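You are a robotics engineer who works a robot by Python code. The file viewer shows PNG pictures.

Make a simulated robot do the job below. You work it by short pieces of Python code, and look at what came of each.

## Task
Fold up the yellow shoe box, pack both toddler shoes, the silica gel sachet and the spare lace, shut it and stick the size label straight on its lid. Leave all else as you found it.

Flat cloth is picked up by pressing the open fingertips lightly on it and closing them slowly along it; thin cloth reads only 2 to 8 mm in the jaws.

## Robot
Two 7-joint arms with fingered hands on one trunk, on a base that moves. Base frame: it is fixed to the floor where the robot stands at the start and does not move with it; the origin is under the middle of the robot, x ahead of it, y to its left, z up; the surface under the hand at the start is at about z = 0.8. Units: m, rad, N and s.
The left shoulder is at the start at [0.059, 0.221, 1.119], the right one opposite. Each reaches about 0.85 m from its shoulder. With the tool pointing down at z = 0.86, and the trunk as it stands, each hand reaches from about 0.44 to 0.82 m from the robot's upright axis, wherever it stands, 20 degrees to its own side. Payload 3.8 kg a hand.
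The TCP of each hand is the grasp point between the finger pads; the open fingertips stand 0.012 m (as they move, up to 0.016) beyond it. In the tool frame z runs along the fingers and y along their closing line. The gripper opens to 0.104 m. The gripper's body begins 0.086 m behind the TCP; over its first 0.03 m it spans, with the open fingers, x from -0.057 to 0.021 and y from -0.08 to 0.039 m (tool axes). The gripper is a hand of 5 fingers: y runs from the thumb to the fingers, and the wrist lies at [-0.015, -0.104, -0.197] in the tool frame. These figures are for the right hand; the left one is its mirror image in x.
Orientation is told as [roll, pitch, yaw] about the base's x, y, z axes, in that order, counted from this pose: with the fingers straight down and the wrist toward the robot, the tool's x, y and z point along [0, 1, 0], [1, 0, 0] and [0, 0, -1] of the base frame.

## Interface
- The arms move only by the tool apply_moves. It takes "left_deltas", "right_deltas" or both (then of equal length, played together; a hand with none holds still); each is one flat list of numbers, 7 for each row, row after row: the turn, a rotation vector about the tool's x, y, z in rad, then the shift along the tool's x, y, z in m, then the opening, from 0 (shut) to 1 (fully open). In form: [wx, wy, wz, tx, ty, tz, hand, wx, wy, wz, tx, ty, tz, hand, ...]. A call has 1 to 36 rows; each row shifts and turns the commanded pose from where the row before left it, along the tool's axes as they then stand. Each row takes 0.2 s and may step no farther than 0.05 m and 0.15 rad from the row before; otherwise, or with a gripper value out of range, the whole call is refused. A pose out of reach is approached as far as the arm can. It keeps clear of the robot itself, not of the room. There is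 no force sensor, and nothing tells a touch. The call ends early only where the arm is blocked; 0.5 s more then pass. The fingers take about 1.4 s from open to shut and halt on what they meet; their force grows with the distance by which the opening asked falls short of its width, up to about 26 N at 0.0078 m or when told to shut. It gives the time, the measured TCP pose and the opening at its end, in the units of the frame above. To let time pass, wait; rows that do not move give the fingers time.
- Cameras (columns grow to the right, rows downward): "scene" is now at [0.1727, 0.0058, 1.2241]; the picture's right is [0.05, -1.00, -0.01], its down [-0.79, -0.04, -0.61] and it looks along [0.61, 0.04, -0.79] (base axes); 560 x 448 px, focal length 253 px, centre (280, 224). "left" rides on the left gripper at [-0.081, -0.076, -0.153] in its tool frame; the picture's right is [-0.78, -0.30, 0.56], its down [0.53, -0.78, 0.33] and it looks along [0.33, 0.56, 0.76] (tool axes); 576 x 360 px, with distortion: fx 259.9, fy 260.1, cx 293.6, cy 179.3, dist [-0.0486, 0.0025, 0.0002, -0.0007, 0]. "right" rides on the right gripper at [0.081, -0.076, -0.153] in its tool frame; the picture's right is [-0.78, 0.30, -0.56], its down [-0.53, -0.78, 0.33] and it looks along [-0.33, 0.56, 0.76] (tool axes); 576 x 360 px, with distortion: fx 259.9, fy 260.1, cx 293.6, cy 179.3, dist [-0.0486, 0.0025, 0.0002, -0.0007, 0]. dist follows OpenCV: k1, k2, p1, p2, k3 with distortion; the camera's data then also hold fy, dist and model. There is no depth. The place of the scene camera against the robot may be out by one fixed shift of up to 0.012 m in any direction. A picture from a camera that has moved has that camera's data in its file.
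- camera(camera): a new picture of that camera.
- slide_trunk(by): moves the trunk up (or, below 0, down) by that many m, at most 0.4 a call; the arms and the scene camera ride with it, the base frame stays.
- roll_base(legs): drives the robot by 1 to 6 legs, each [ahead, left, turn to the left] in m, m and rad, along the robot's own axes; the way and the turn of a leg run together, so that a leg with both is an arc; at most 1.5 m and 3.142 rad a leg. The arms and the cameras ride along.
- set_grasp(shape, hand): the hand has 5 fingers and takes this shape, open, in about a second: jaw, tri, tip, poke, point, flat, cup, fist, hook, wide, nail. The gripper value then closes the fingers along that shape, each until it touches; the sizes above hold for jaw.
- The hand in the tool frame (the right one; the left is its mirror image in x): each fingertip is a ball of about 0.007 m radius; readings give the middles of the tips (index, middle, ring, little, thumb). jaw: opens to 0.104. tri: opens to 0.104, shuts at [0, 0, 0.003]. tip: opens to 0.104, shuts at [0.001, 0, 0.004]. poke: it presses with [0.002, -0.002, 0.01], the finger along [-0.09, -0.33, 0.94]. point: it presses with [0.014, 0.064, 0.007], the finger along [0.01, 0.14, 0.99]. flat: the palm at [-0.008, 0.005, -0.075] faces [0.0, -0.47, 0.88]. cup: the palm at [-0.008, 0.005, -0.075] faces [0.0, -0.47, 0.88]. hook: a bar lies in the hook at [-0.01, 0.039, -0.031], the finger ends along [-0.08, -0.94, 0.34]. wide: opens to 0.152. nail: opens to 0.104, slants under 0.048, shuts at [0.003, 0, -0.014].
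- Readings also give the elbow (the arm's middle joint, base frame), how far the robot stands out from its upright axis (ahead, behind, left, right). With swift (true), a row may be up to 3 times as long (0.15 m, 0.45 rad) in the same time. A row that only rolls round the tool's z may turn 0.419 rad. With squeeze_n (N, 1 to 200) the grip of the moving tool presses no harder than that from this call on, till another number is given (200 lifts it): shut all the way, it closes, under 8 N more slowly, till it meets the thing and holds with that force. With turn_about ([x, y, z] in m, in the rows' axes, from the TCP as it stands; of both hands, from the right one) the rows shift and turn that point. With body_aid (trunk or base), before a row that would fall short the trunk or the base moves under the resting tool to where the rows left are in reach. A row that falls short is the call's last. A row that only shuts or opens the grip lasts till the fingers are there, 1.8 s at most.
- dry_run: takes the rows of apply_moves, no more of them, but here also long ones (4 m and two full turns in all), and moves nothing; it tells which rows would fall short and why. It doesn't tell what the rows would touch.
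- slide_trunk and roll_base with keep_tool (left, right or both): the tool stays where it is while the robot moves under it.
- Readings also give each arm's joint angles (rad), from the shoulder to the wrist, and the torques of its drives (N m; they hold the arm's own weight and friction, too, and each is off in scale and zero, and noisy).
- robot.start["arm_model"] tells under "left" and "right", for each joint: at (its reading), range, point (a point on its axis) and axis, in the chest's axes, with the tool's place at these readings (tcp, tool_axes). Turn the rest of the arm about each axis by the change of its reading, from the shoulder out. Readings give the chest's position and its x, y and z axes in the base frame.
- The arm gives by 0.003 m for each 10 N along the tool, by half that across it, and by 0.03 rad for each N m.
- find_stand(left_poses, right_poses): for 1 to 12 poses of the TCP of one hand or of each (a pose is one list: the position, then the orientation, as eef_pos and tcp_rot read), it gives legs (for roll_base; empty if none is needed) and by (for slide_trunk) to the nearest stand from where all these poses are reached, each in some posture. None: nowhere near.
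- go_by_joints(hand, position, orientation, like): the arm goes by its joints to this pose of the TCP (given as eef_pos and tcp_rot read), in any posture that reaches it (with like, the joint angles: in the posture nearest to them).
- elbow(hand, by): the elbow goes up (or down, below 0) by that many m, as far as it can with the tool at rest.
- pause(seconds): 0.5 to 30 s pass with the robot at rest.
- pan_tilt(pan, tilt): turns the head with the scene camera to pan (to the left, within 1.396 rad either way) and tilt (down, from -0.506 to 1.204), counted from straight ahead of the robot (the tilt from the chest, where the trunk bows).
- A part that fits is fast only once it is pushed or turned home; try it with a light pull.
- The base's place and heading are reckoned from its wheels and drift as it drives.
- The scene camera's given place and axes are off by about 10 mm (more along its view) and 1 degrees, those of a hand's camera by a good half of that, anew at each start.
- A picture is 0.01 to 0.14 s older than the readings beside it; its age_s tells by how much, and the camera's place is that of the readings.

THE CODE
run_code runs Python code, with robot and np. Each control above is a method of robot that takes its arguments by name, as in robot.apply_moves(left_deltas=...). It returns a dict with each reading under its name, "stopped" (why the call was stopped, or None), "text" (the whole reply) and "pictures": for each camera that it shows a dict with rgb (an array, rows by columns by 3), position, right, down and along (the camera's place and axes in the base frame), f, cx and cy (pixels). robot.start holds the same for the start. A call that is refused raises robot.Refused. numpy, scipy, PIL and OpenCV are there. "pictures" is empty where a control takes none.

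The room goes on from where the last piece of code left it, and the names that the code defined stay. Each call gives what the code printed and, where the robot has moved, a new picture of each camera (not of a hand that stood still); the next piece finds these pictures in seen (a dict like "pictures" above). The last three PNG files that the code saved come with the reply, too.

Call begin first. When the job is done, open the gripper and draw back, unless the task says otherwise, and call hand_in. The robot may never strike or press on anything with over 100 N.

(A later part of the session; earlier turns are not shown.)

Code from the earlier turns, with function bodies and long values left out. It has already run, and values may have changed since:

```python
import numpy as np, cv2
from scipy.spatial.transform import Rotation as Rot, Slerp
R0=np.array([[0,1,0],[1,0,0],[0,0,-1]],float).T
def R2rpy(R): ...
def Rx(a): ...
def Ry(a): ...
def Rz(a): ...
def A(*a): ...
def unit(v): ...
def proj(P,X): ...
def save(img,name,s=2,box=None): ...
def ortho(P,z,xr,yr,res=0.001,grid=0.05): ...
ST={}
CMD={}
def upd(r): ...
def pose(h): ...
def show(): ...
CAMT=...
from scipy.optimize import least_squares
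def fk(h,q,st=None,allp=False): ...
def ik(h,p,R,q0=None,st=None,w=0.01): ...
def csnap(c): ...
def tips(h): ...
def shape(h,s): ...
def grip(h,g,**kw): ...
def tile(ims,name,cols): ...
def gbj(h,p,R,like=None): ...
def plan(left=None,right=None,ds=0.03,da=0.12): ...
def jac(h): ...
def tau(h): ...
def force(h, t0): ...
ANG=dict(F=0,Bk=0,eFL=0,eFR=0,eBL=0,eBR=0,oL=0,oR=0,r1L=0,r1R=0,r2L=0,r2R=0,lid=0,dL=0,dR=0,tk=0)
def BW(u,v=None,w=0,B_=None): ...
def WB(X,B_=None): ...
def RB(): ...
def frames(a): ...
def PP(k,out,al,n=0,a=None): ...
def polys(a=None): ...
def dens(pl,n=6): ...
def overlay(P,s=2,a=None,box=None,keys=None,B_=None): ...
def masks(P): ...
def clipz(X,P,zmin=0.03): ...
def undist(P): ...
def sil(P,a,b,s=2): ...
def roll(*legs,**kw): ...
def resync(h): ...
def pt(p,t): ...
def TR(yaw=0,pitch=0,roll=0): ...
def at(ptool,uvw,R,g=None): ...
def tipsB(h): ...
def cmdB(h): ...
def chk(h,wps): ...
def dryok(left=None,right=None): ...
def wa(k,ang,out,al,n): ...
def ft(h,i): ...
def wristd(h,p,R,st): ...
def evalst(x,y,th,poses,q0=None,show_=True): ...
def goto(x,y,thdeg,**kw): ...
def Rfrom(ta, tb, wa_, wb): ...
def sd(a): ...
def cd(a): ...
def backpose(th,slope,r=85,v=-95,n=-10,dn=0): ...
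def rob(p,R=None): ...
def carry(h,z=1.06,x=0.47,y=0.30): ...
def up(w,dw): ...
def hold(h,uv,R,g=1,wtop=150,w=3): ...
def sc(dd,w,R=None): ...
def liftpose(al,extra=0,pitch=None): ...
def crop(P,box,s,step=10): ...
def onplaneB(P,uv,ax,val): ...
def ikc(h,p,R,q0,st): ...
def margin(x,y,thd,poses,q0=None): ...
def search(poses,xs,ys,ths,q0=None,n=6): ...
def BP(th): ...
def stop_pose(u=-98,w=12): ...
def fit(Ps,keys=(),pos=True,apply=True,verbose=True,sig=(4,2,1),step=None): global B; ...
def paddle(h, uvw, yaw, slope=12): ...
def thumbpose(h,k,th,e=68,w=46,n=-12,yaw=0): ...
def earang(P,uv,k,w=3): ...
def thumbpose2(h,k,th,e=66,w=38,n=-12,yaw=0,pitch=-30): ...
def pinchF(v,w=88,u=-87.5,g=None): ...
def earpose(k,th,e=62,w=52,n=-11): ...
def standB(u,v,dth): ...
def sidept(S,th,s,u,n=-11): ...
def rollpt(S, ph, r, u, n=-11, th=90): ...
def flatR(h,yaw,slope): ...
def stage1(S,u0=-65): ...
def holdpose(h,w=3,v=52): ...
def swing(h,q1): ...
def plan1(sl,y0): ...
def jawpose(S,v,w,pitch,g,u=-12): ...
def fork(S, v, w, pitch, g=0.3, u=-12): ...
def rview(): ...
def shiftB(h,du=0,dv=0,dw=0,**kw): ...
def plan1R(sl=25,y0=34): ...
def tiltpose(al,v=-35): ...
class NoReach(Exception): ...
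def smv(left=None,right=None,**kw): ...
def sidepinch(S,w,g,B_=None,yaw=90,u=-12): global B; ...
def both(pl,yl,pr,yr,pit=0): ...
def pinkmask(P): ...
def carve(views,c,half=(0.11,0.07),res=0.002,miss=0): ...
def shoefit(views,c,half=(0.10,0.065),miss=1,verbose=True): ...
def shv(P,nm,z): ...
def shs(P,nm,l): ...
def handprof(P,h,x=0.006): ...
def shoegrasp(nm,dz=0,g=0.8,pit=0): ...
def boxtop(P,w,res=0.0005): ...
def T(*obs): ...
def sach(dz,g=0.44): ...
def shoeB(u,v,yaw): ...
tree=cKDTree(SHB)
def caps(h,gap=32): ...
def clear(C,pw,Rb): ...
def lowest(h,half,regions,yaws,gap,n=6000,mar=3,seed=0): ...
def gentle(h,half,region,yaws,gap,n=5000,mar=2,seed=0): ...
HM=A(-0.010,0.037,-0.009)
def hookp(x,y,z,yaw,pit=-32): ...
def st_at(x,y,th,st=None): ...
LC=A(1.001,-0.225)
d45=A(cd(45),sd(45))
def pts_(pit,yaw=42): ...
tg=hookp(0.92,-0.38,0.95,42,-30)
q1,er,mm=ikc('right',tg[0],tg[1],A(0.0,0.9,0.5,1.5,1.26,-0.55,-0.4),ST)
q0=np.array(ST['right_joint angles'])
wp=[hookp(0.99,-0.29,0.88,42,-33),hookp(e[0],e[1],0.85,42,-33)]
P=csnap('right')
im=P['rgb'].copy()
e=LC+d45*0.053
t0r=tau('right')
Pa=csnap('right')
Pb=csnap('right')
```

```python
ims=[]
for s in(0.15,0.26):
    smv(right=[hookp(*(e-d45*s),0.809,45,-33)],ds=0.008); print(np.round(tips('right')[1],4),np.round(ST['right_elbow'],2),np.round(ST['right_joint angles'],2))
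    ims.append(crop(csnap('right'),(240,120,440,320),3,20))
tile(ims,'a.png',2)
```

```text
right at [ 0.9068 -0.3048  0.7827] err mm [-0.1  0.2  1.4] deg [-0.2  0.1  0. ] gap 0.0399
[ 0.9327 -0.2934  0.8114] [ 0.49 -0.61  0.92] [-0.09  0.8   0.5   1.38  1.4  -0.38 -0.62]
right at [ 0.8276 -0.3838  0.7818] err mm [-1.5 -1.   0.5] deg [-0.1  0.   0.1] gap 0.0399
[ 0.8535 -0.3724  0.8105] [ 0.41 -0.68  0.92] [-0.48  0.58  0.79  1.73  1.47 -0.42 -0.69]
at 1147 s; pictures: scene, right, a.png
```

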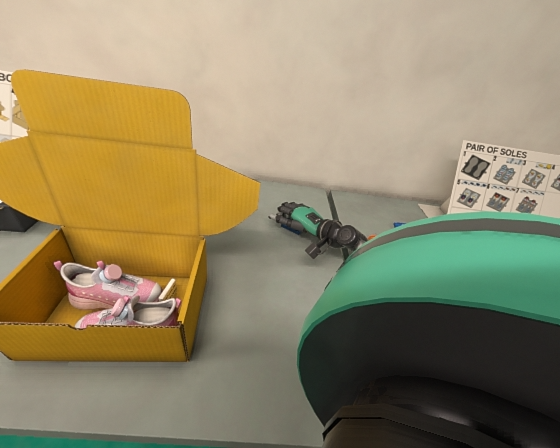

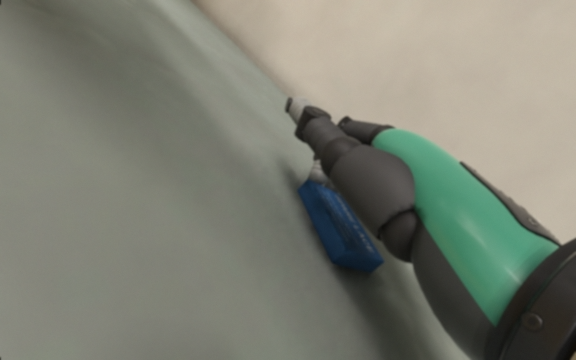

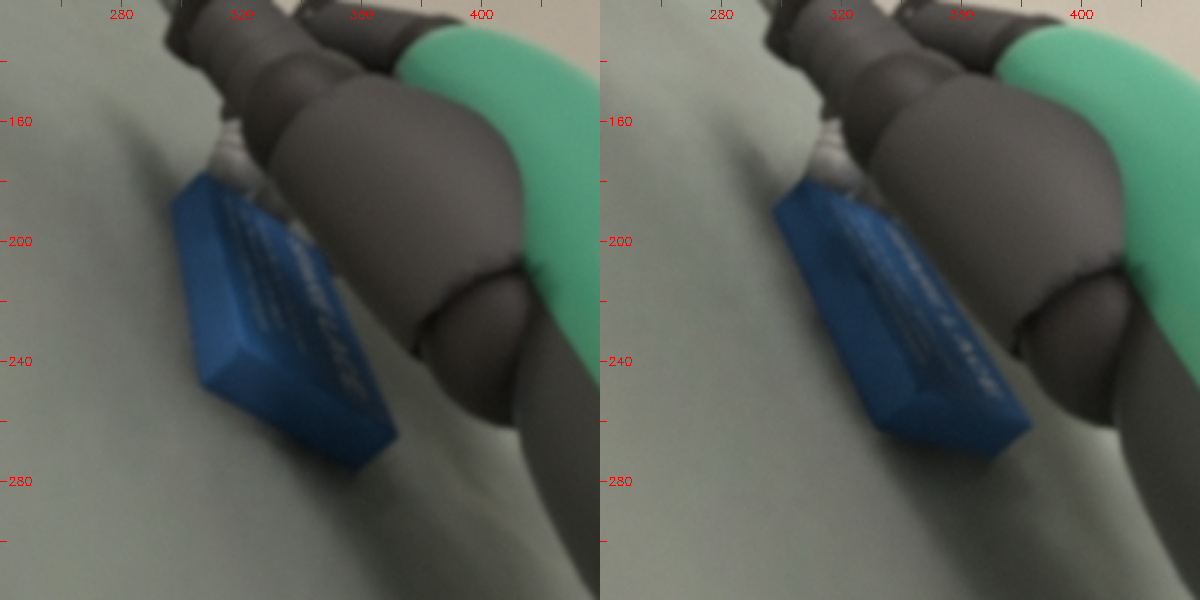

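```python
f=e-d45*0.26
smv(right=[hookp(f[0]+0.005,f[1]+0.005,0.83,45,-33),hookp(f[0]+0.01,f[1]+0.01,0.90,45,-20),(A(0.84,-0.39,0.92),Rz(50)@R0,1)],ds=0.015)
shape('right','tri'); show()
LV=[csnap('right')]
smv(right=[(A(0.84,-0.39,0.865),Rz(55)@R0,0.8)],ds=0.015); LV.append(csnap('right')); LV.append(csnap('scene'))
tile([ortho(P,0.812,(0.76,0.90),(-0.46,-0.32),res=0.0004,grid=0.01) for P in LV],'b.png',3)
```

```text
right at [ 0.8419 -0.3901  0.9206] err mm [ 1.9 -0.1  0.6] deg [-0.1  0.2 -0.2] gap 0.0399
left [0.0154 0.0091 1.0604] [-0.1  0.   5.4] gap 0.0433 nail q [ 1.17  1.99 -0.59  2.3   2.36 -1.17 -0.54] elb [-0.34 -0.19  1.19]
right [ 0.8418 -0.3906  0.9201] [-0.1  0.1 49.8] gap 0.0985 tri q [-0.59  1.15  1.09  1.62  1.37 -1.22 -0.16] elb [ 0.53 -0.67  1.04]
t 1151.0 stopped None base [0.0921, -0.4199, 1.049] trunk [-0.196, 0.26]
right at [ 0.8382 -0.3913  0.8651] err mm [-1.8 -1.3  0.1] deg [ 0.   0.2 -0.2] gap 0.0867
at 1152 s; pictures: scene, right, b.png
```

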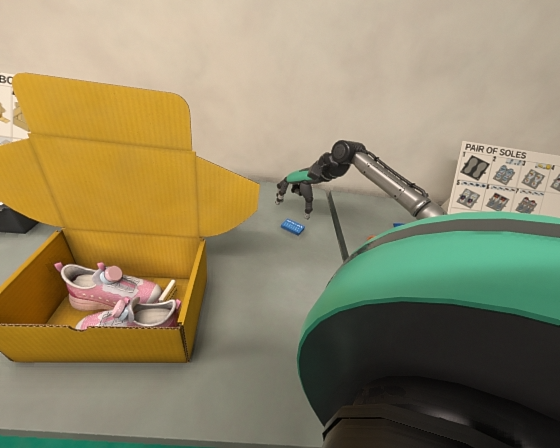

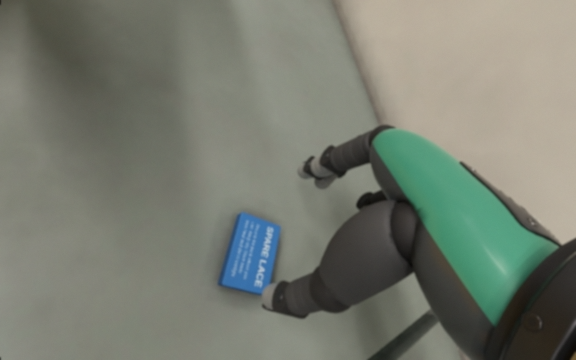

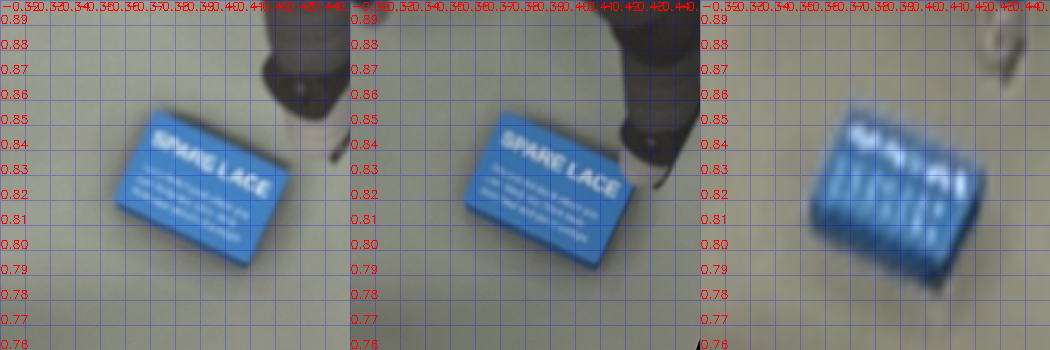

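```python
def lace(dz,g=0.74): return (A(0.825,-0.401,0.8125+dz),Rz(64.3)@R0,g)
smv(right=[lace(0.04),lace(0.012)],ds=0.012); t0r=tau('right')
for dz in(0.002,0):
    smv(right=[lace(dz)],ds=0.005,quiet=True); f=force('right',t0r); print(dz,np.round(f,1),np.round(tips('right')[[0,1,4]],4))
    if f[2]<-3: break
Pa=csnap('right')
grip('right',0,squeeze_n=8); print(ST['right_finger_gap'])
smv(right=[lace(0.03,0)],ds=0.008); print(ST['right_finger_gap'])
upd(robot.pause(seconds=2)); print(ST['right_finger_gap'])
tile([crop(P,(220,130,420,330),3,20) for P in(Pa,csnap('right'))],'a.png',2)
```

```text
right at [ 0.8251 -0.4019  0.824 ] err mm [ 0.1 -0.9 -0.5] deg [-0.1  0.1 -0.2] gap 0.0775
0.002 [ 1.8  0.6 -1.4] [[ 0.8383 -0.3555  0.811 ]
 [ 0.8541 -0.364   0.8111]
 [ 0.8052 -0.4436  0.8126]]
0 [ 2.   0.7 -1.5] [[ 0.838  -0.3564  0.8093]
 [ 0.8538 -0.3649  0.8094]
 [ 0.8049 -0.4445  0.8109]]
0.0559
right at [ 0.8251 -0.4013  0.8449] err mm [ 0.1 -0.3  2.4] deg [-0.2  0.  -0.2] gap 0.0541
0.0541
0.0541
at 1160 s; pictures: scene, right, a.png
```

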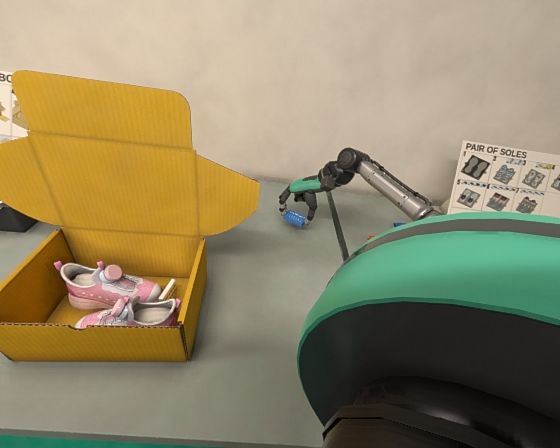

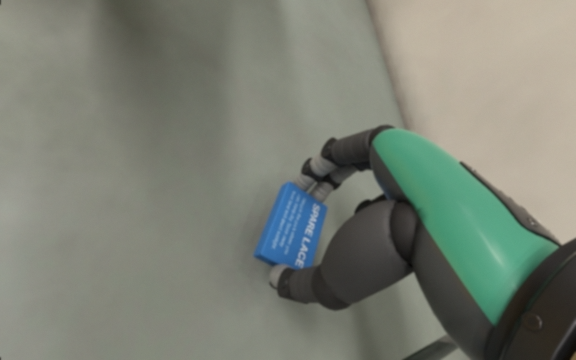

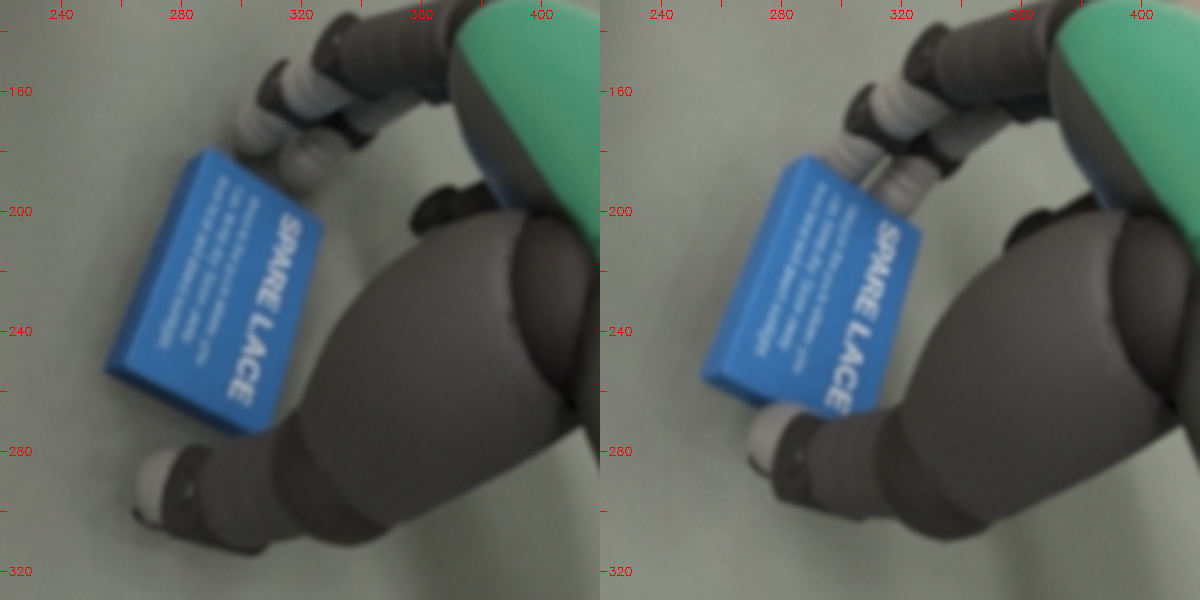

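```python
smv(right=[lace(0.12,0),(A(0.80,-0.46,0.97),Rz(64)@R0,0)],ds=0.02)
goto(-0.07,-0.42,60); print(ST['right_finger_gap'],np.round(pose('right')[0],3))
resync('right')
goto(-0.04,-0.33,15,keep_tool='right'); resync('right'); resync('left'); pt(0,0.65); show()
```

```text
right at [ 0.7994 -0.4609  0.9712] err mm [-0.6 -0.9  1.2] deg [-0.1 -0.1  0.1] gap 0.0541
base [-0.0674, -0.4225, 1.047] None
0.0537 [ 0.642 -0.465  0.971]
right gbj at [ 0.6414 -0.4652  0.9717] q [-0.63  1.03  1.38  1.66  1.54 -1.5  -0.51] None
base [-0.0415, -0.3283, 0.234] None
right gbj at [ 0.6371 -0.4861  0.9714] q [-0.94  2.2   1.02  1.26  2.3  -0.99 -0.76] None
left gbj at [0.2207 0.0186 1.0593] q [ 1.17  1.99 -0.6   2.3   2.35 -1.16 -0.54] None
left [0.2207 0.0186 1.0594] [ -0.1   0.1 -41.5] gap 0.0433 nail q [ 1.17  1.99 -0.6   2.3   2.35 -1.16 -0.54] elb [-0.17  0.15  1.19]
right [ 0.637  -0.486   0.9713] [ 0.2  0.2 62.1] gap 0.0537 tri q [-0.94  2.2   1.02  1.26  2.3  -0.99 -0.76] elb [ 0.3  -0.71  1.19]
t 1174.6 stopped None base [-0.0416, -0.3283, 0.234] trunk [-0.197, 0.259]
at 1175 s; pictures: scene, right, left
```

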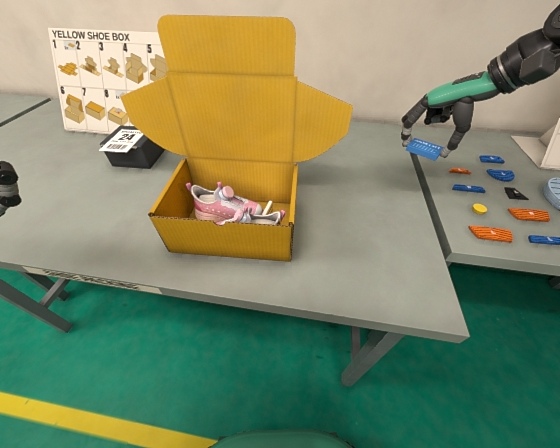

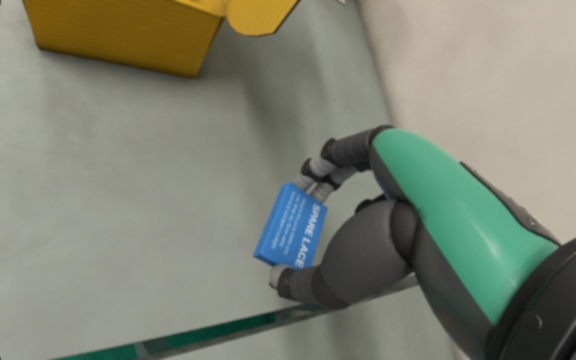

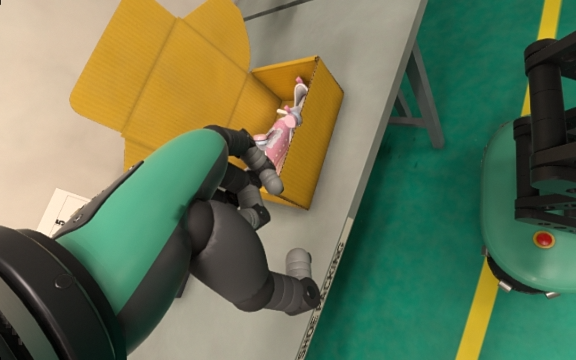

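```python
Ps=csnap('scene'); fit([Ps],keys=['lid'],sig=(8,4,2,1))
tg=(A(0.53,-0.46,1.02),Rz(50)@R0)
q1,er,mm=ikc('right',tg[0],tg[1],A(1.5,1.2,-1.2,1.8,1.7,-1.2,-0.2),ST); print(np.round(q1,2),er,mm)
q0=np.array(ST['right_joint angles'])
for t in np.linspace(0,1,9):
    p,R,P_=fk('right',q0+(q1-q0)*t,ST,True); print(np.round(p,3),'cam',np.round(p+R@CAMT['right'][0],2),'wrist',np.round(P_[5],2),'elbow',np.round(P_[3],2))
```

```text
fit 12603 -> 8878 B [ 0.494  -0.1191] 6.55 {'F': 89.0, 'Bk': 88.2, 'eFL': 86.0, 'eFR': 87.0, 'eBL': 88.0, 'eBR': 87.0, 'oL': 90.0, 'oR': 90.0, 'r1L': 90.0, 'r1R': 90.0, 'r2L': 90.0, 'r2R': 90.0, 'lid': -0.5}
[ 1.61  1.24 -1.13  1.87  1.63 -1.24 -0.01] 1.5446569525010119e-06 0.645270049442767
[ 0.636 -0.486  0.973] cam [ 0.53 -0.51  1.12] wrist [ 0.6  -0.59  1.17] elbow [ 0.3  -0.71  1.19]
[ 0.627 -0.581  1.013] cam [ 0.51 -0.58  1.16] wrist [ 0.57 -0.65  1.22] elbow [ 0.25 -0.74  1.21]
[ 0.602 -0.655  1.03 ] cam [ 0.49 -0.63  1.18] wrist [ 0.53 -0.71  1.23] elbow [ 0.21 -0.77  1.21]
[ 0.573 -0.696  1.024] cam [ 0.47 -0.66  1.17] wrist [ 0.5  -0.76  1.23] elbow [ 0.17 -0.8   1.2 ]
[ 0.554 -0.697  1.004] cam [ 0.45 -0.67  1.16] wrist [ 0.48 -0.77  1.2 ] elbow [ 0.16 -0.81  1.16]
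[ 0.546 -0.661  0.986] cam [ 0.45 -0.65  1.15] wrist [ 0.48 -0.75  1.18] elbow [ 0.16 -0.81  1.13]
[ 0.544 -0.599  0.982] cam [ 0.45 -0.6   1.14] wrist [ 0.49 -0.7   1.17] elbow [ 0.18 -0.8   1.1 ]
[ 0.541 -0.527  0.995] cam [ 0.44 -0.53  1.15] wrist [ 0.49 -0.63  1.19] elbow [ 0.21 -0.79  1.1 ]
[ 0.53 -0.46  1.02] cam [ 0.42 -0.47  1.17] wrist [ 0.47 -0.55  1.22] elbow [ 0.25 -0.77  1.11]
at 1175 s; pictures: none, as the robot has not moved
```

```python
def ikq1(h,p,R,q0,q1v):
    def f(x):
        q=np.r_[q1v,x]; pp,RR=fk(h,q); return np.r_[(pp-p),0.3*Rot.from_matrix(RR@R.T).as_rotvec(),0.0005*(x-q0[1:])]
    s=least_squares(f,q0[1:]); return np.r_[q1v,s.x],np.linalg.norm(s.fun[:6])
p,R=CMD['right']
for pp in(p,A(0.56,-0.44,1.0),A(0.56,-0.36,1.0)):
  q=np.array(ST['right_joint angles']); print(pp)
  for v in(-0.9,-0.5,0,0.5,1.0,1.5):
    q,er=ikq1('right',pp,Rz(50)@R0,q,v); print(np.round(q,2),round(er,4),np.round(fk('right',q,ST,True)[2][3],2))
```

```text
[ 0.6366 -0.4859  0.9716]
[-0.9   2.15  1.    1.38  2.12 -0.88 -0.44] 0.0 [ 0.29 -0.72  1.19]
[-0.5   2.7   0.01  1.39  3.44 -0.67 -1.19] 0.001 [ 0.28 -0.61  1.3 ]
[ 0.    2.21 -0.    1.89  2.5  -0.48 -0.6 ] 0.1055 [ 0.18 -0.75  1.28]
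[ 0.5   0.96 -0.    1.88  1.27 -1.24 -0.31] 0.1054 [ 0.2  -0.75  0.97]
[ 1.    0.46 -0.    1.47  0.82 -1.73 -0.51] 0.0141 [ 0.31 -0.61  0.96]
[ 1.5   1.   -1.06  1.38  1.58 -1.22 -0.33] 0.0 [ 0.3  -0.72  1.09]
[ 0.56 -0.44  1.  ]
[-0.9   2.    1.2   1.76  1.82 -0.97 -0.07] 0.0 [ 0.26 -0.75  1.18]
[-0.5   2.15  0.67  1.76  2.1  -0.77 -0.17] 0.0 [ 0.25 -0.73  1.24]
[ 0.    2.56  0.    1.98  2.97 -0.43 -0.77] 0.054 [ 0.18 -0.67  1.35]
[ 0.5   1.02 -0.    2.08  1.3  -1.31 -0.1 ] 0.0856 [ 0.2  -0.76  0.98]
[ 1.    0.68 -0.24  1.76  1.1  -1.7  -0.15] 0.0 [ 0.29 -0.66  0.98]
[ 1.5   1.11 -1.04  1.76  1.54 -1.25 -0.03] 0.0 [ 0.27 -0.74  1.09]
[ 0.56 -0.36  1.  ]
[-0.9   2.22  1.17  1.72  1.79 -0.89  0.12] 0.0 [ 0.29 -0.7   1.2 ]
[-0.5   2.44  0.61  1.72  2.25 -0.6  -0.08] 0.0 [ 0.27 -0.67  1.28]
[ 0.    3.07  0.    2.03  3.88 -0.41 -1.27] 0.0767 [ 0.15 -0.54  1.4 ]
[ 0.5   6.69 -0.    2.17  7.05 -1.57 -0.19] 0.1157 [ 0.21 -0.62  0.87]
[ 1.    6.35 -0.    1.73  6.76 -1.97 -0.36] 0.001 [ 0.3  -0.5   0.94]
[ 1.5   7.17 -1.03  1.72  7.67 -1.3   0.12] 0.0 [ 0.31 -0.69  1.08]
at 1175 s; pictures: none, as the robot has not moved
```

```python
for tp in((0.47,-0.30,1.02),(0.45,-0.20,1.03)):
    tg=(A(*tp),Rz(45)@R0,0)
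    dryok(right=[(A(0.50,-0.45,1.02),Rz(50)@R0,0),tg]); chk('right',[(A(0.50,-0.45,1.02),Rz(50)@R0,0),tg])
    q0,_=ik('right',tg[0],tg[1],ik('right',A(0.50,-0.45,1.02),Rz(50)@R0)[0])
    q1,er,mm=ikc('right',tg[0],tg[1],A(1.5,1.2,-1.2,1.8,1.7,-1.2,-0.2),ST); print(np.round(q0,2),np.round(q1,2))
    print(np.round([fk('right',q0+(q1-q0)*t)[0] for t in np.linspace(0,1,7)],2).tolist())
```

```text
dry: every row is in reach
right ik worst 0.0 q end [-0.6   2.34  0.98  2.02  1.69 -0.83  0.62]
[-0.7   2.3   1.1   2.02  1.64 -0.9   0.63] [ 1.69  0.87 -1.21  2.02  1.32 -1.33  0.59]
[[0.47, -0.3, 1.02], [0.53, -0.45, 1.05], [0.54, -0.55, 1.05], [0.53, -0.56, 1.02], [0.53, -0.49, 1.0], [0.51, -0.39, 1.01], [0.47, -0.3, 1.02]]
dry: every row is in reach
right ik worst 0.0047 q end [-1.1   2.54  1.57  1.88  1.4  -1.17  0.81]
[-1.1   2.54  1.57  1.88  1.4  -1.17  0.81] [ 1.77  0.55 -1.28  1.87  1.23 -1.39  0.76]
[[0.45, -0.2, 1.03], [0.57, -0.42, 1.08], [0.58, -0.61, 1.09], [0.56, -0.64, 1.02], [0.56, -0.52, 0.98], [0.53, -0.34, 1.0], [0.45, -0.2, 1.03]]
at 1175 s; pictures: scene
```

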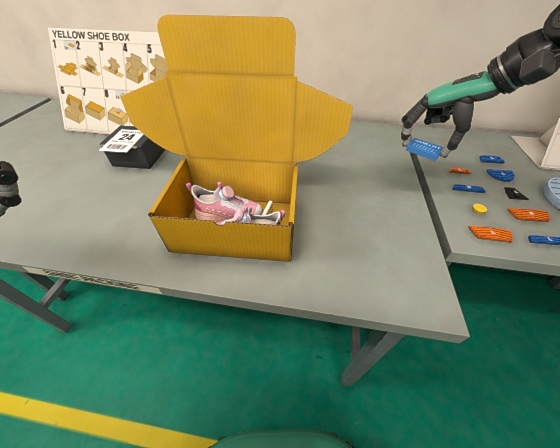

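```python
tg=(A(0.44,-0.34,1.02),Rz(45)@R0,0)
smv(right=[(A(0.50,-0.46,1.02),Rz(50)@R0,0),tg],ds=0.025)
q0=np.array(ST['right_joint angles']); q1,er,mm=ikc('right',tg[0],tg[1],A(1.5,1.2,-1.2,1.8,1.7,-1.2,-0.2),ST); print(np.round(q0,2),np.round(q1,2))
path=np.array([fk('right',q0+(q1-q0)*t)[0] for t in np.linspace(0,1,9)]); print(np.round(path,2).tolist())
if path[:,0].max()<0.53 and path[:,2].min()>0.96:
    gbj('right',tg[0],tg[1],like=q1)
print(ST['right_finger_gap']); show()
```

```text
right at [ 0.4397 -0.3388  1.02  ] err mm [-0.3  1.2  0. ] deg [-0.2  0.   0.3] gap 0.054
[-0.46  2.18  0.89  2.18  1.7  -0.86  0.61] [ 1.67  1.04 -1.16  2.18  1.38 -1.33  0.59]
[[0.44, -0.34, 1.02], [0.47, -0.42, 1.04], [0.49, -0.48, 1.05], [0.49, -0.51, 1.04], [0.49, -0.51, 1.03], [0.48, -0.48, 1.02], [0.47, -0.43, 1.01], [0.46, -0.38, 1.02], [0.44, -0.34, 1.02]]
Traceback (most recent call last):
  File "code188", line 6, in <module>
    gbj('right',tg[0],tg[1],like=q1)
    ~~~^^^^^^^^^^^^^^^^^^^^^^^^^^^^^
Refused: it found no way there; nothing moved
at 1178 s; pictures: scene, right
```

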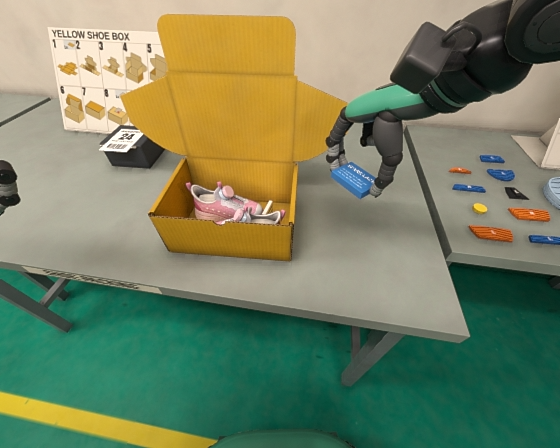

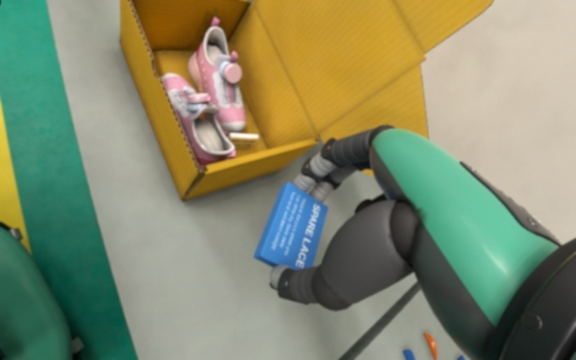

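```python
for t in(0.25,0.5,0.75,1.0):
    q=q0+(q1-q0)*t; p,R=fk('right',q); print(np.round(q,2),np.round(np.degrees(R2rpy(R))))
    try: gbj('right',p,R,like=q)
    except robot.Refused as ex: print('refused',ex); break
print(ST['right_finger_gap']); show()
```

```text
[ 0.07  1.9   0.38  2.18  1.62 -0.98  0.6 ] [ 0. -3. 25.]
right gbj at [ 0.487  -0.4784  1.0471] q [ 0.07  1.89  0.37  2.18  1.62 -0.98  0.6 ] None
[ 0.6   1.61 -0.13  2.18  1.54 -1.1   0.6 ] [ 9. -4. 19.]
right gbj at [ 0.4876 -0.5067  1.0289] q [ 0.52  1.6  -0.02  2.18  1.53 -1.12  0.6 ] None
[ 1.13  1.33 -0.64  2.18  1.46 -1.22  0.59] [13. -3. 29.]
right gbj at [ 0.4731 -0.4277  1.0117] q [ 1.13  1.33 -0.63  2.18  1.46 -1.22  0.6 ] None
[ 1.67  1.04 -1.16  2.18  1.38 -1.33  0.59] [ 0.  0. 45.]
right gbj at [ 0.4409 -0.3387  1.0164] q [ 1.6   1.03 -1.1   2.18  1.35 -1.36  0.59] None
0.0539
left [0.2218 0.0188 1.0594] [ -0.2   0.  -41.6] gap 0.0433 nail q [ 1.18  1.98 -0.61  2.3   2.34 -1.17 -0.53] elb [-0.17  0.15  1.19]
right [ 0.4409 -0.3387  1.0164] [ 0.1  0.  44.7] gap 0.0539 tri q [ 1.6   1.03 -1.1   2.18  1.35 -1.36  0.59] elb [ 0.3  -0.72  1.1 ]
t 1184.0 stopped None base [-0.0416, -0.3283, 0.234] trunk [-0.197, 0.259]
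at 1184 s; pictures: scene, right
```

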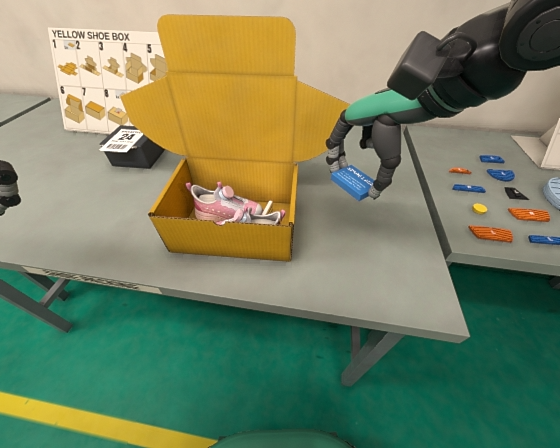

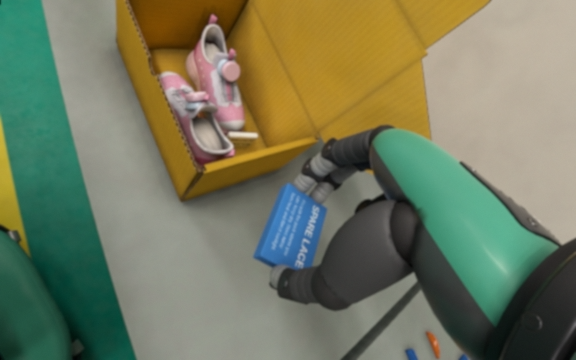

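```python
pr,Rr=rob((0.46,-0.16,1.03),Rz(25)@R0); smv(right=[(pr,Rr,0)],quiet=True)
goto(-0.11,-0.10,7); resync('left'); resync('right'); pt(0,0.62)
Ps=csnap('scene'); fit([Ps],keys=['lid'],sig=(8,4,2,1)); print(ST['right_finger_gap'])
def capsT(h):
    ch=[[(-13,28,-82,12),(-10,47,-35,10),(-9,46,-12,9),(-9,39,4,7)],[(8,30,-88,12),(9,55,-42,10),(9,49,-14,9),(9,39,4,7)],
        [(28,28,-90,12),(27,31,-52,11),(25,-7,-54,9)],[(46,24,-92,12),(42,25,-58,10),(36,-8,-62,9)],
        [(-8,-30,-88,17),(-3,-44,-50,14),(-1,-48,-18,10),(0,-39,3,7)],
        [(-8,22,-92,16),(42,20,-98,16)],[(-5,-15,-105,18),(38,-15,-108,18)],[(15,-55,-130,33),(15,-104,-197,42)],[(-81,-76,-158,26),(-20,-76,-158,10)]]
    out=[]
    for c in ch:
        c=np.array(c,float)
        for a,b in zip(c[:-1],c[1:]): out+=list(np.linspace(a,b,5))
    out=np.array(out)
    if h=='right': out[:,0]*=-1
    return out
C=capsT('right'); rng=np.random.default_rng(1); res=[]
for i in range(7000):
    yw=rng.uniform(-35,45); pit=rng.uniform(-10,22); ro=rng.uniform(-20,20); Rb=Rz(yw)@Ry(pit)@Rx(ro)@R0
    u,v=rng.uniform(-48,-25),rng.uniform(74,90)
    cs=np.array([[a*20.5,b*29,c] for a in(-1,0,1) for b in(-1,0,1) for c in(-6,6)])@Rb.T+A(u,v,0)
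    if cs[:,1].max()>110 or cs[:,0].min()<-78: continue
    best=None
    for w in range(90,10,-4):
        c,ok=clear(C,A(u,v,w)-Rb@A(0,0,5),Rb)
        if c<2 or not ok or tree.query(cs+A(0,0,w))[0].min()<1.5: break
        best=w
    if best: res.append((best,round(u),round(v),round(yw),round(pit),round(ro)))
res.sort(key=lambda r:(r[0]+0.15*abs(r[4])+0.15*abs(r[5]))); print(*res[:10],sep='\n')
```

```text
base [-0.1033, -0.1103, 0.114] None
left gbj at [0.1954 0.2074 1.0603] q [ 1.19  1.99 -0.62  2.3   2.35 -1.17 -0.54] None
right gbj at [ 0.3686 -0.2134  1.0312] q [ 1.57  1.12 -1.    2.22  1.37 -1.42  0.64] None
fit 8527 -> 8187 B [ 0.4952 -0.1219] 6.22 {'F': 89.0, 'Bk': 88.2, 'eFL': 86.0, 'eFR': 87.0, 'eBL': 88.0, 'eBR': 87.0, 'oL': 90.0, 'oR': 90.0, 'r1L': 90.0, 'r1R': 90.0, 'r2L': 90.0, 'r2R': 90.0, 'lid': -0.6}
0.0539
(70, -38, 74, 38, -4, 17)
(74, -29, 78, -22, 0, -3)
(74, -29, 77, -23, 2, -1)
(74, -26, 77, -19, 3, -4)
(74, -29, 75, -18, 2, -6)
(74, -27, 77, -19, -2, -6)
(74, -26, 74, -13, 4, -5)
(74, -25, 78, -24, -5, 4)
(74, -26, 79, -13, 0, -12)
(74, -29, 76, -11, 4, 8)
at 1191 s; pictures: scene, right, left
```

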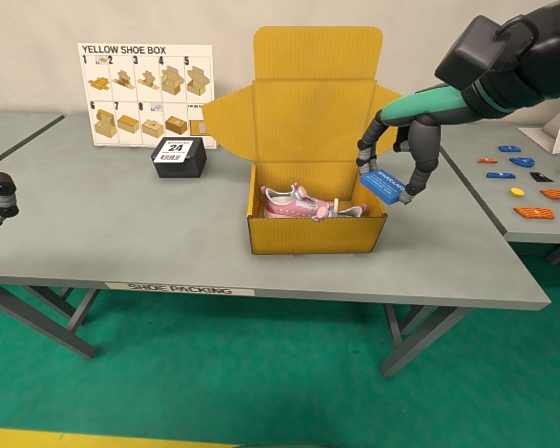

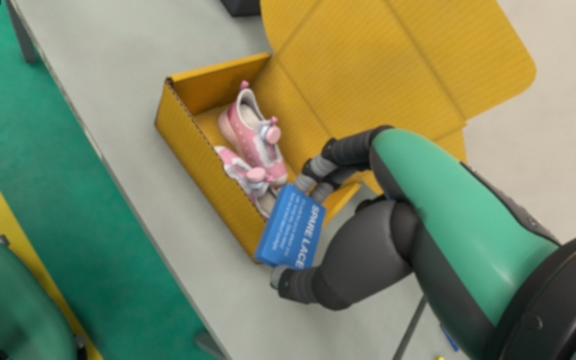

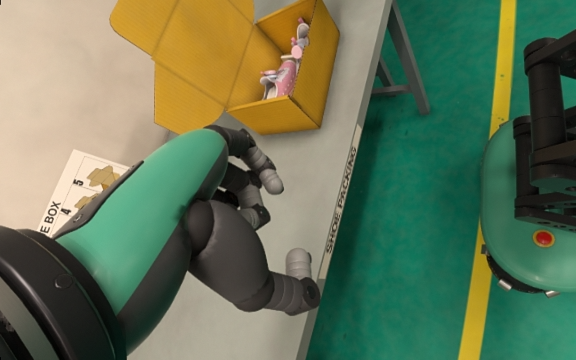

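```python
LP=A(0,0,0.005); Rs=TR(2,5,0)
smv(right=[at(LP,(-35,0,200),TR(10,0),0),at(LP,(-28,80,165),Rs,0),at(LP,(-28,82,105),Rs,0)],ds=0.015)
Ps=csnap('scene'); Pr=csnap('right'); Pl=csnap('left')
save(overlay(Ps,3,box=(200,100,440,280)),'a.png',1); tile([overlay(Pl,1),overlay(Pr,1)],'b.png',2)
```

```text
right at [ 0.4592 -0.0424  0.9148] err mm [0.3 1.  0. ] deg [ 0.1 -0.1  0.1] gap 0.0539
at 1195 s; pictures: scene, right, a.png, b.png
```

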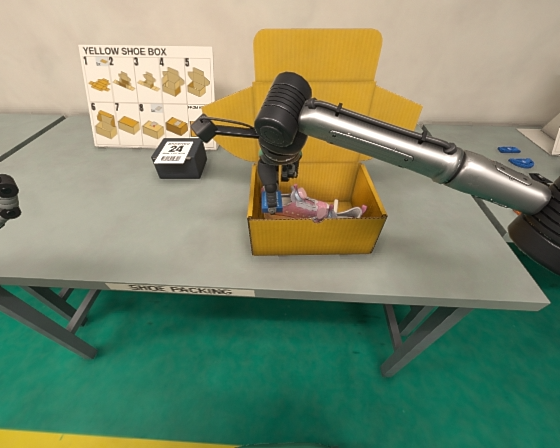

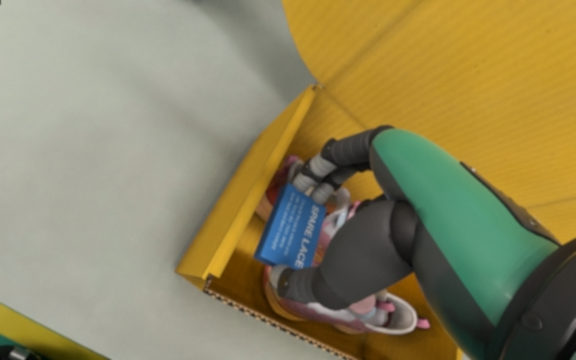

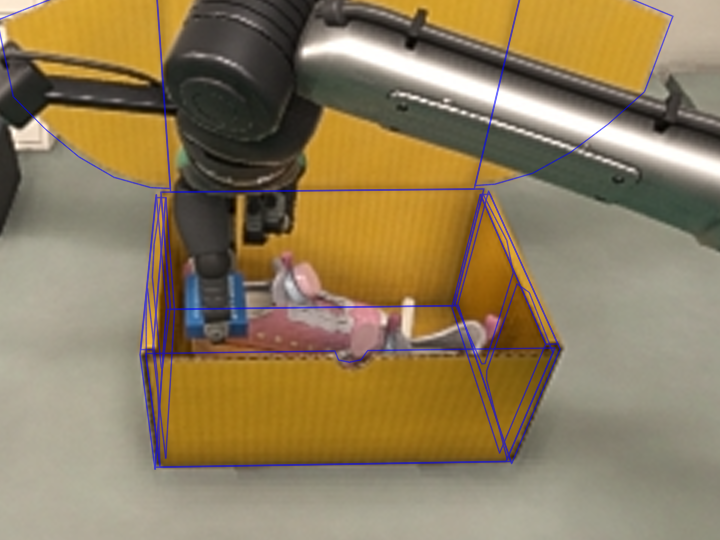

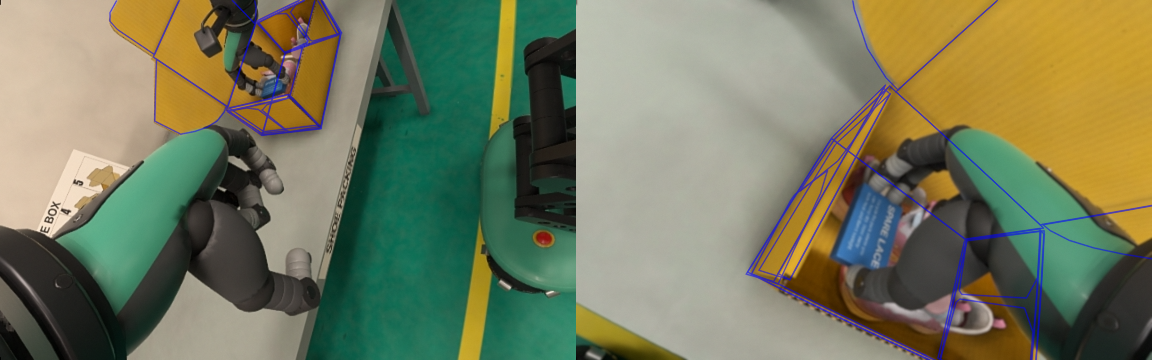

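```python
t0r=tau('right'); ims=[]
for w in(85,75,68,62):
    smv(right=[at(LP,(-31,81,w),Rs,0)],ds=0.005,quiet=True); f=force('right',t0r); print(w,np.round(f,1),ST['right_finger_gap'])
    ims.append(crop(csnap('right'),(180,100,420,340),2,20))
    if f[2]<-2.2: break
tile(ims,'a.png',2); save(crop(csnap('left'),(200,20,350,140),6,20),'b.png',1)
```

```text
85 [-1.3 -1.4  1.3] 0.0535
75 [-1.  -1.3  0.5] 0.0535
68 [-1.7 -0.9  1.1] 0.0535
62 [-0.8 -0.8  0.1] 0.0535
at 1199 s; pictures: scene, right, a.png, b.png
```

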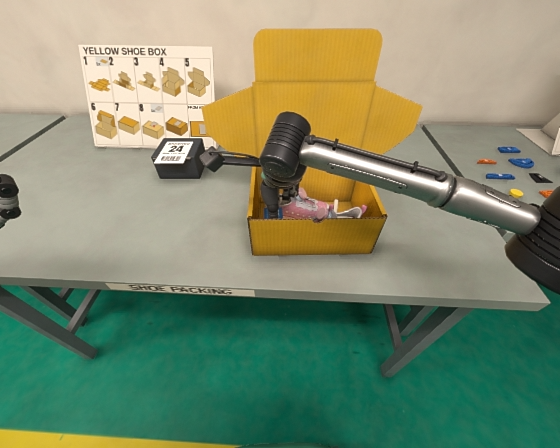

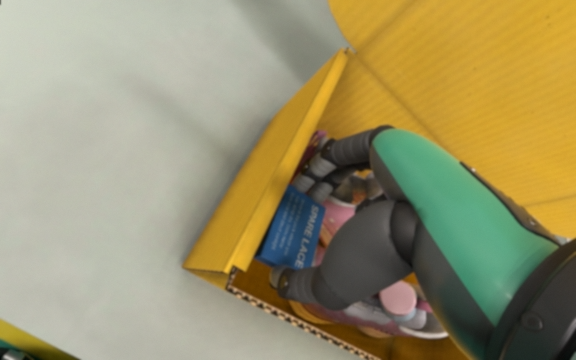

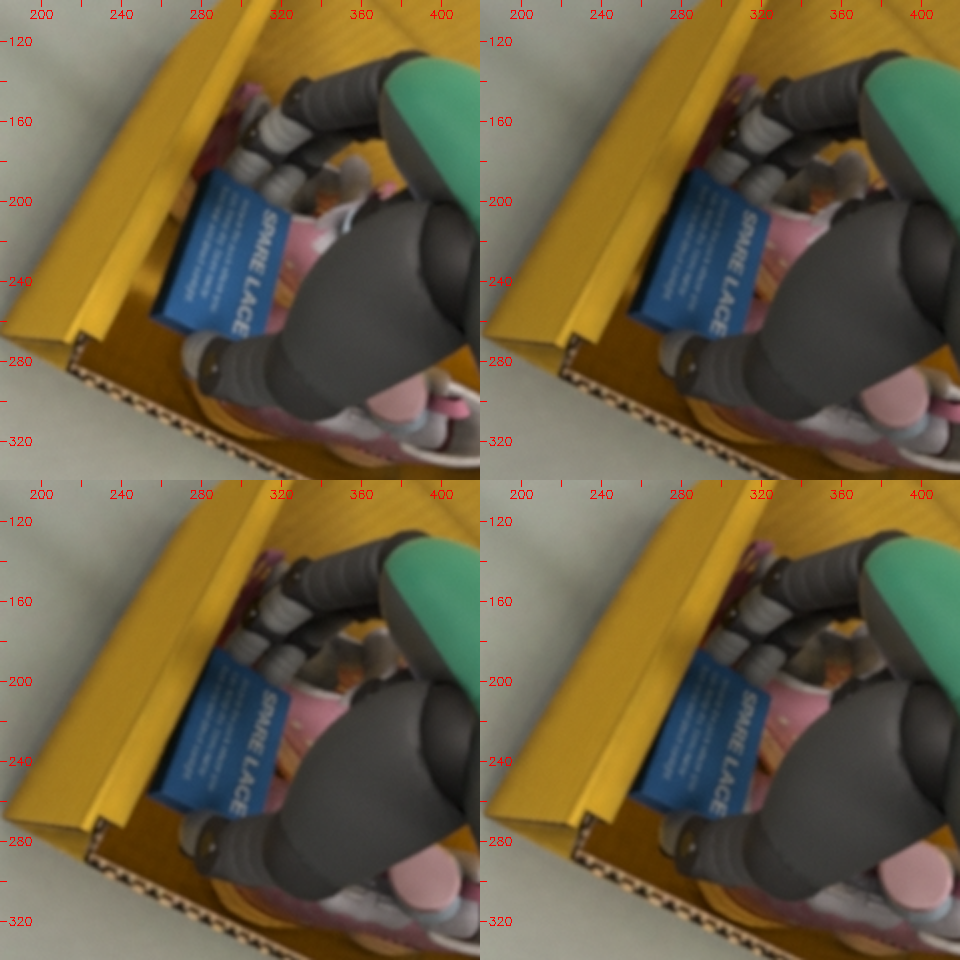

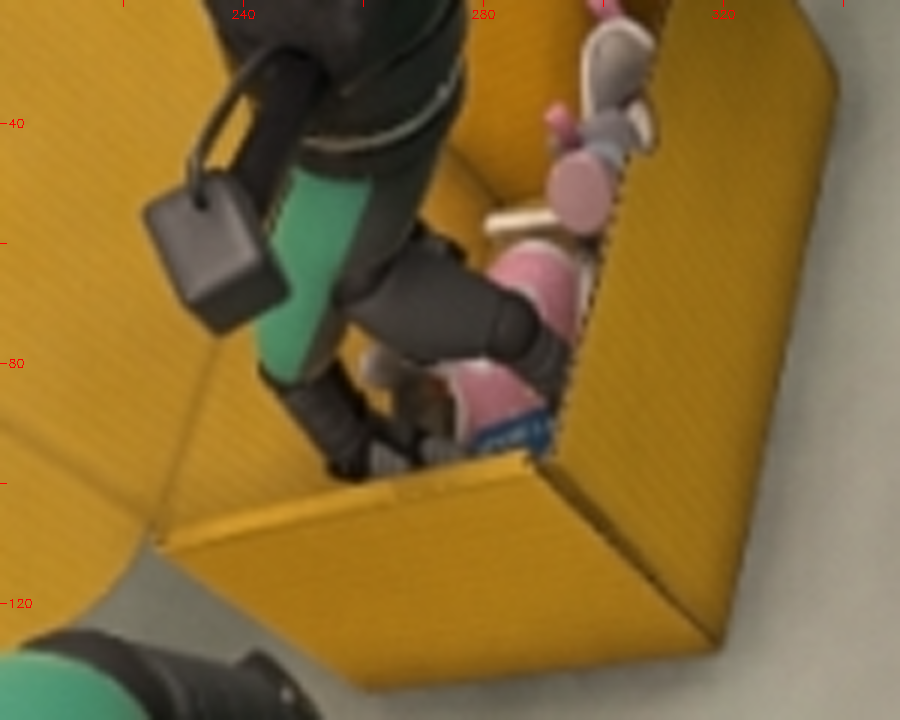

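```python
smv(right=[at(LP,(-35,81,57),TR(2,6,0),0)],ds=0.004,quiet=True); print(np.round(force('right',t0r),1))
grip('right',0.62)
smv(right=[at(LP,(-30,80,90),Rs,0.62),at(LP,(-26,78,165),Rs,0.62),at(LP,(0,10,205),TR(5,0),0.62)],ds=0.012)
Pr=csnap('right'); save(boxtop(Pr,8),'a.png',1.5)
```

```text
[-0.8 -0.1  0. ]
right at [ 0.494  -0.113   1.0147] err mm [-0.1 -1.  -0.1] deg [-0.1 -0.1 -0.2] gap 0.0646
at 1205 s; pictures: scene, right, a.png
```

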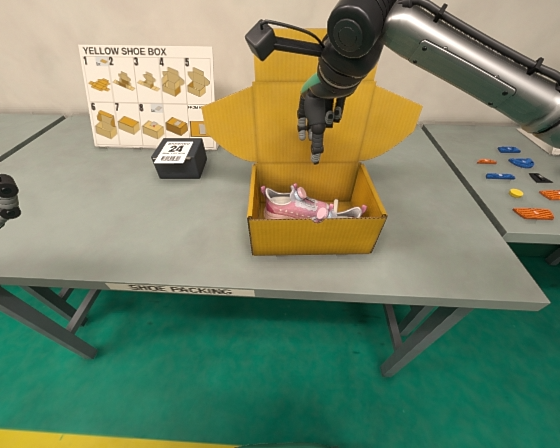

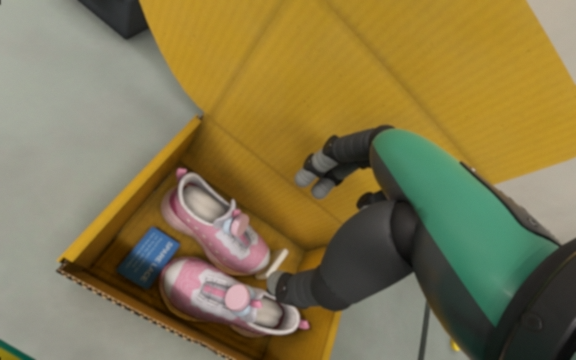

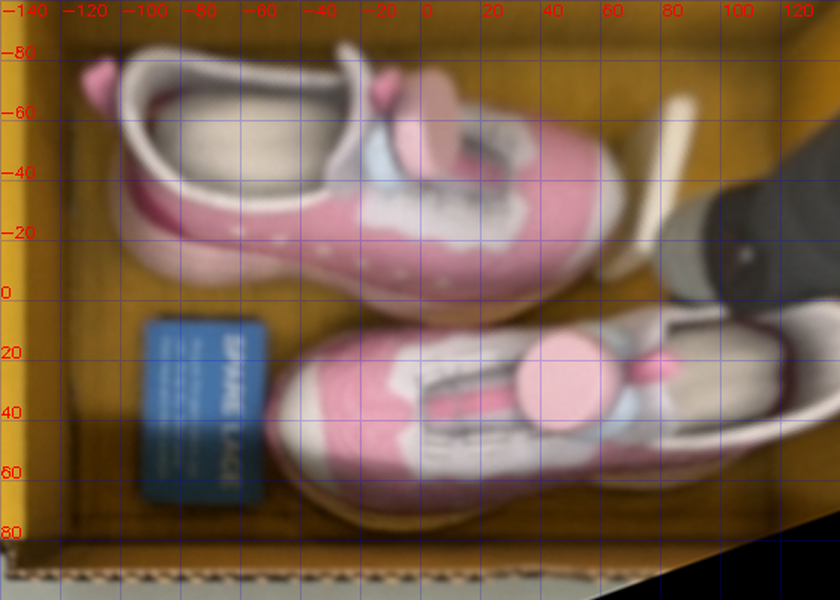

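```python
smv(right=[(BW(-100,-200,230),TR(45,0),0.6)],quiet=True)
def lidpt(k,out,al,n,**kw):
    a=dict(ANG); a.update(kw); return PP(k,out,al,n,a)
def HS(h,a=0,phi=90,up=0):
    # handshake pose: fingers point to the box's middle, thumb toward the robot; phi turns it with the lid
    s=1 if h=='right' else -1
    z=A(-sd(a),s*cd(a),0); y=A(cd(a),s*sd(a),0); M=Ry(phi-90)
    return Rfrom((0,0,1),(0,1,0),M@z,M@y)
PT={'right':A(0.014,0.064,0.0),'left':A(-0.014,0.064,0.0)}
def dustpush(S,th,out=68,al=47,a=0):
    h='left' if S=='L' else 'right'
    return at(PT[h],lidpt('d'+S,out,al,-9.3,**{'d'+S:th}),HS(h,a),1)
def lgrip(S,phi,dv=0,g=0.66,a=9,al=112,n=-10):
    h='left' if S=='L' else 'right'; s=1 if S=='L' else -1
    lid=180-ANG['Bk']-phi
    return at(A(s*0.011,0.007+0.052*g,0.004),lidpt('lid',al,s*(104+dv),n,lid=lid),HS(h,a,phi),g)
def tuckpush(th,v=-5,r=66,yaw=20,pit=-33): return at(HM,lidpt('tk',r,v,-9.3,tk=th),TR(yaw,pit),1)
def brace(n=7,al=128,v=5):
    z=unit((cd(35)*cd(12),-sd(35)*cd(12),sd(12)))
    return at(A(0,0,0.004),lidpt('lid',al,v,n),Rfrom((0,0,1),(0,1,0),z,(0,-1,0)),0)
print(np.round(lidpt('lid',0,0,0)),np.round(lidpt('tk',0,0,0)),np.round(lidpt('tk',81,0,0)))
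SETS={'tuck':{'left':[brace(40),brace()],'right':[tuckpush(t) for t in(-10,45,100)]},
 'dR':{'left':[pinchF(40,100)],'right':[dustpush('R',t,a=-t/10) for t in(-10,45,100)]},
 'L':{'left':[lgrip('L',92,60),lgrip('L',92),lgrip('L',55)],'right':[lgrip('R',92,60),lgrip('R',92),lgrip('R',55)]}}
for u in(-520,-580,-640):
    x,y,th=standB(u,0,0); print(u,{k:margin(x,y,th,ps) for k,ps in SETS.items()})
```

```text
[ 90.   0. 116.] [ 97.   0. 285.] [100.   0. 366.]
-520 {'tuck': {'left': 0.64, 'right': 0.25}, 'dR': {'left': 0.24, 'right': 0.32}, 'L': {'left': 0.25, 'right': 0.25}}
-580 {'tuck': {'left': 0.79, 'right': 0.46}, 'dR': {'left': 0.38, 'right': 0.53}, 'L': {'left': 0.31, 'right': 0.31}}
-640 {'tuck': {'left': 0.53, 'right': 0.63}, 'dR': {'left': 0.39, 'right': 0.45}, 'L': {'left': 0.3, 'right': 0.31}}
at 1207 s; pictures: scene, right
```

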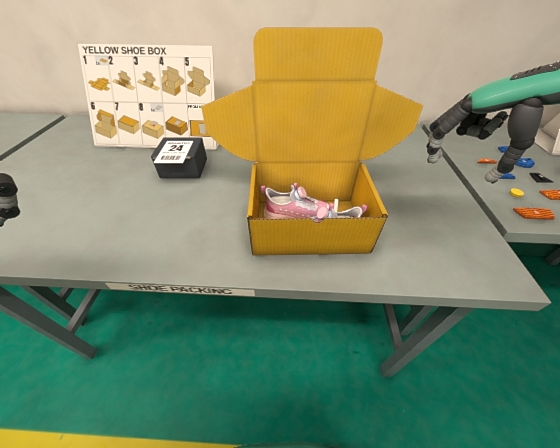

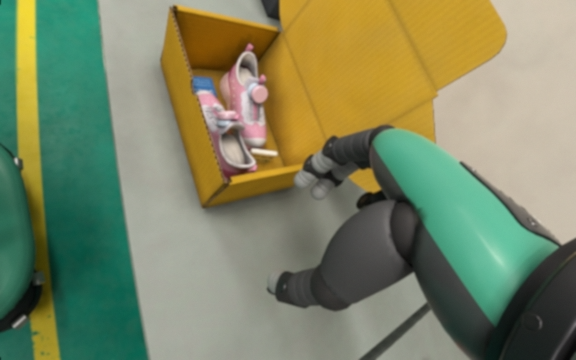

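```python
goto(*standB(-580,0,0)); resync('left'); resync('right'); pt(0,0.5)
shape('left','jaw'); shape('right','hook')
Ps=csnap('scene'); fit([Ps],keys=['lid'],sig=(4,2,1))
smv(left=[(BW(-20,290,250),TR(-75,-25),0)],right=[(BW(-20,-290,250),TR(75,-25),1)])
Ps=csnap('scene'); Pl=csnap('left'); Pr=csnap('right')
fit([Ps,Pl,Pr],keys=['lid','Bk','tk','dL','dR'])
save(overlay(Ps,2),'a.png',1); tile([overlay(Pl,1),overlay(Pr,1)],'b.png',2)
```

```text
base [-0.0814, -0.1815, 0.108] None
left gbj at [0.2193 0.1355 1.0601] q [ 1.21  1.98 -0.64  2.3   2.34 -1.18 -0.55] None
right gbj at [ 0.4387 -0.4095  1.0339] q [ 1.44  1.32 -0.88  1.89  1.76 -1.33 -0.21] None
fit 4652 -> 4522 B [ 0.497  -0.1233] 6.3 {'F': 89.0, 'Bk': 88.2, 'eFL': 86.0, 'eFR': 87.0, 'eBL': 88.0, 'eBR': 87.0, 'oL': 90.0, 'oR': 90.0, 'r1L': 90.0, 'r1R': 90.0, 'r2L': 90.0, 'r2R': 90.0, 'lid': -0.0}
left at [0.4449 0.1642 1.0547] err mm [-0.3  1.4 -0.1] deg [-0.   0.3 -0. ] gap 0.0034
right at [ 0.5072 -0.4144  1.0541] err mm [-1.7 -0.7 -0.7] deg [-0.1  0.2  0. ] gap 0.0396
fit 18653 -> 16701 B [ 0.497  -0.1218] 5.91 {'F': 89.0, 'Bk': 92.2, 'eFL': 86.0, 'eFR': 87.0, 'eBL': 88.0, 'eBR': 87.0, 'oL': 90.0, 'oR': 90.0, 'r1L': 90.0, 'r1R': 90.0, 'r2L': 90.0, 'r2R': 90.0, 'lid': -11.5, 'dL': -2.1, 'dR': -4.3, 'tk': 8.1}
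at 1216 s; pictures: scene, right, left, a.png, b.png
```

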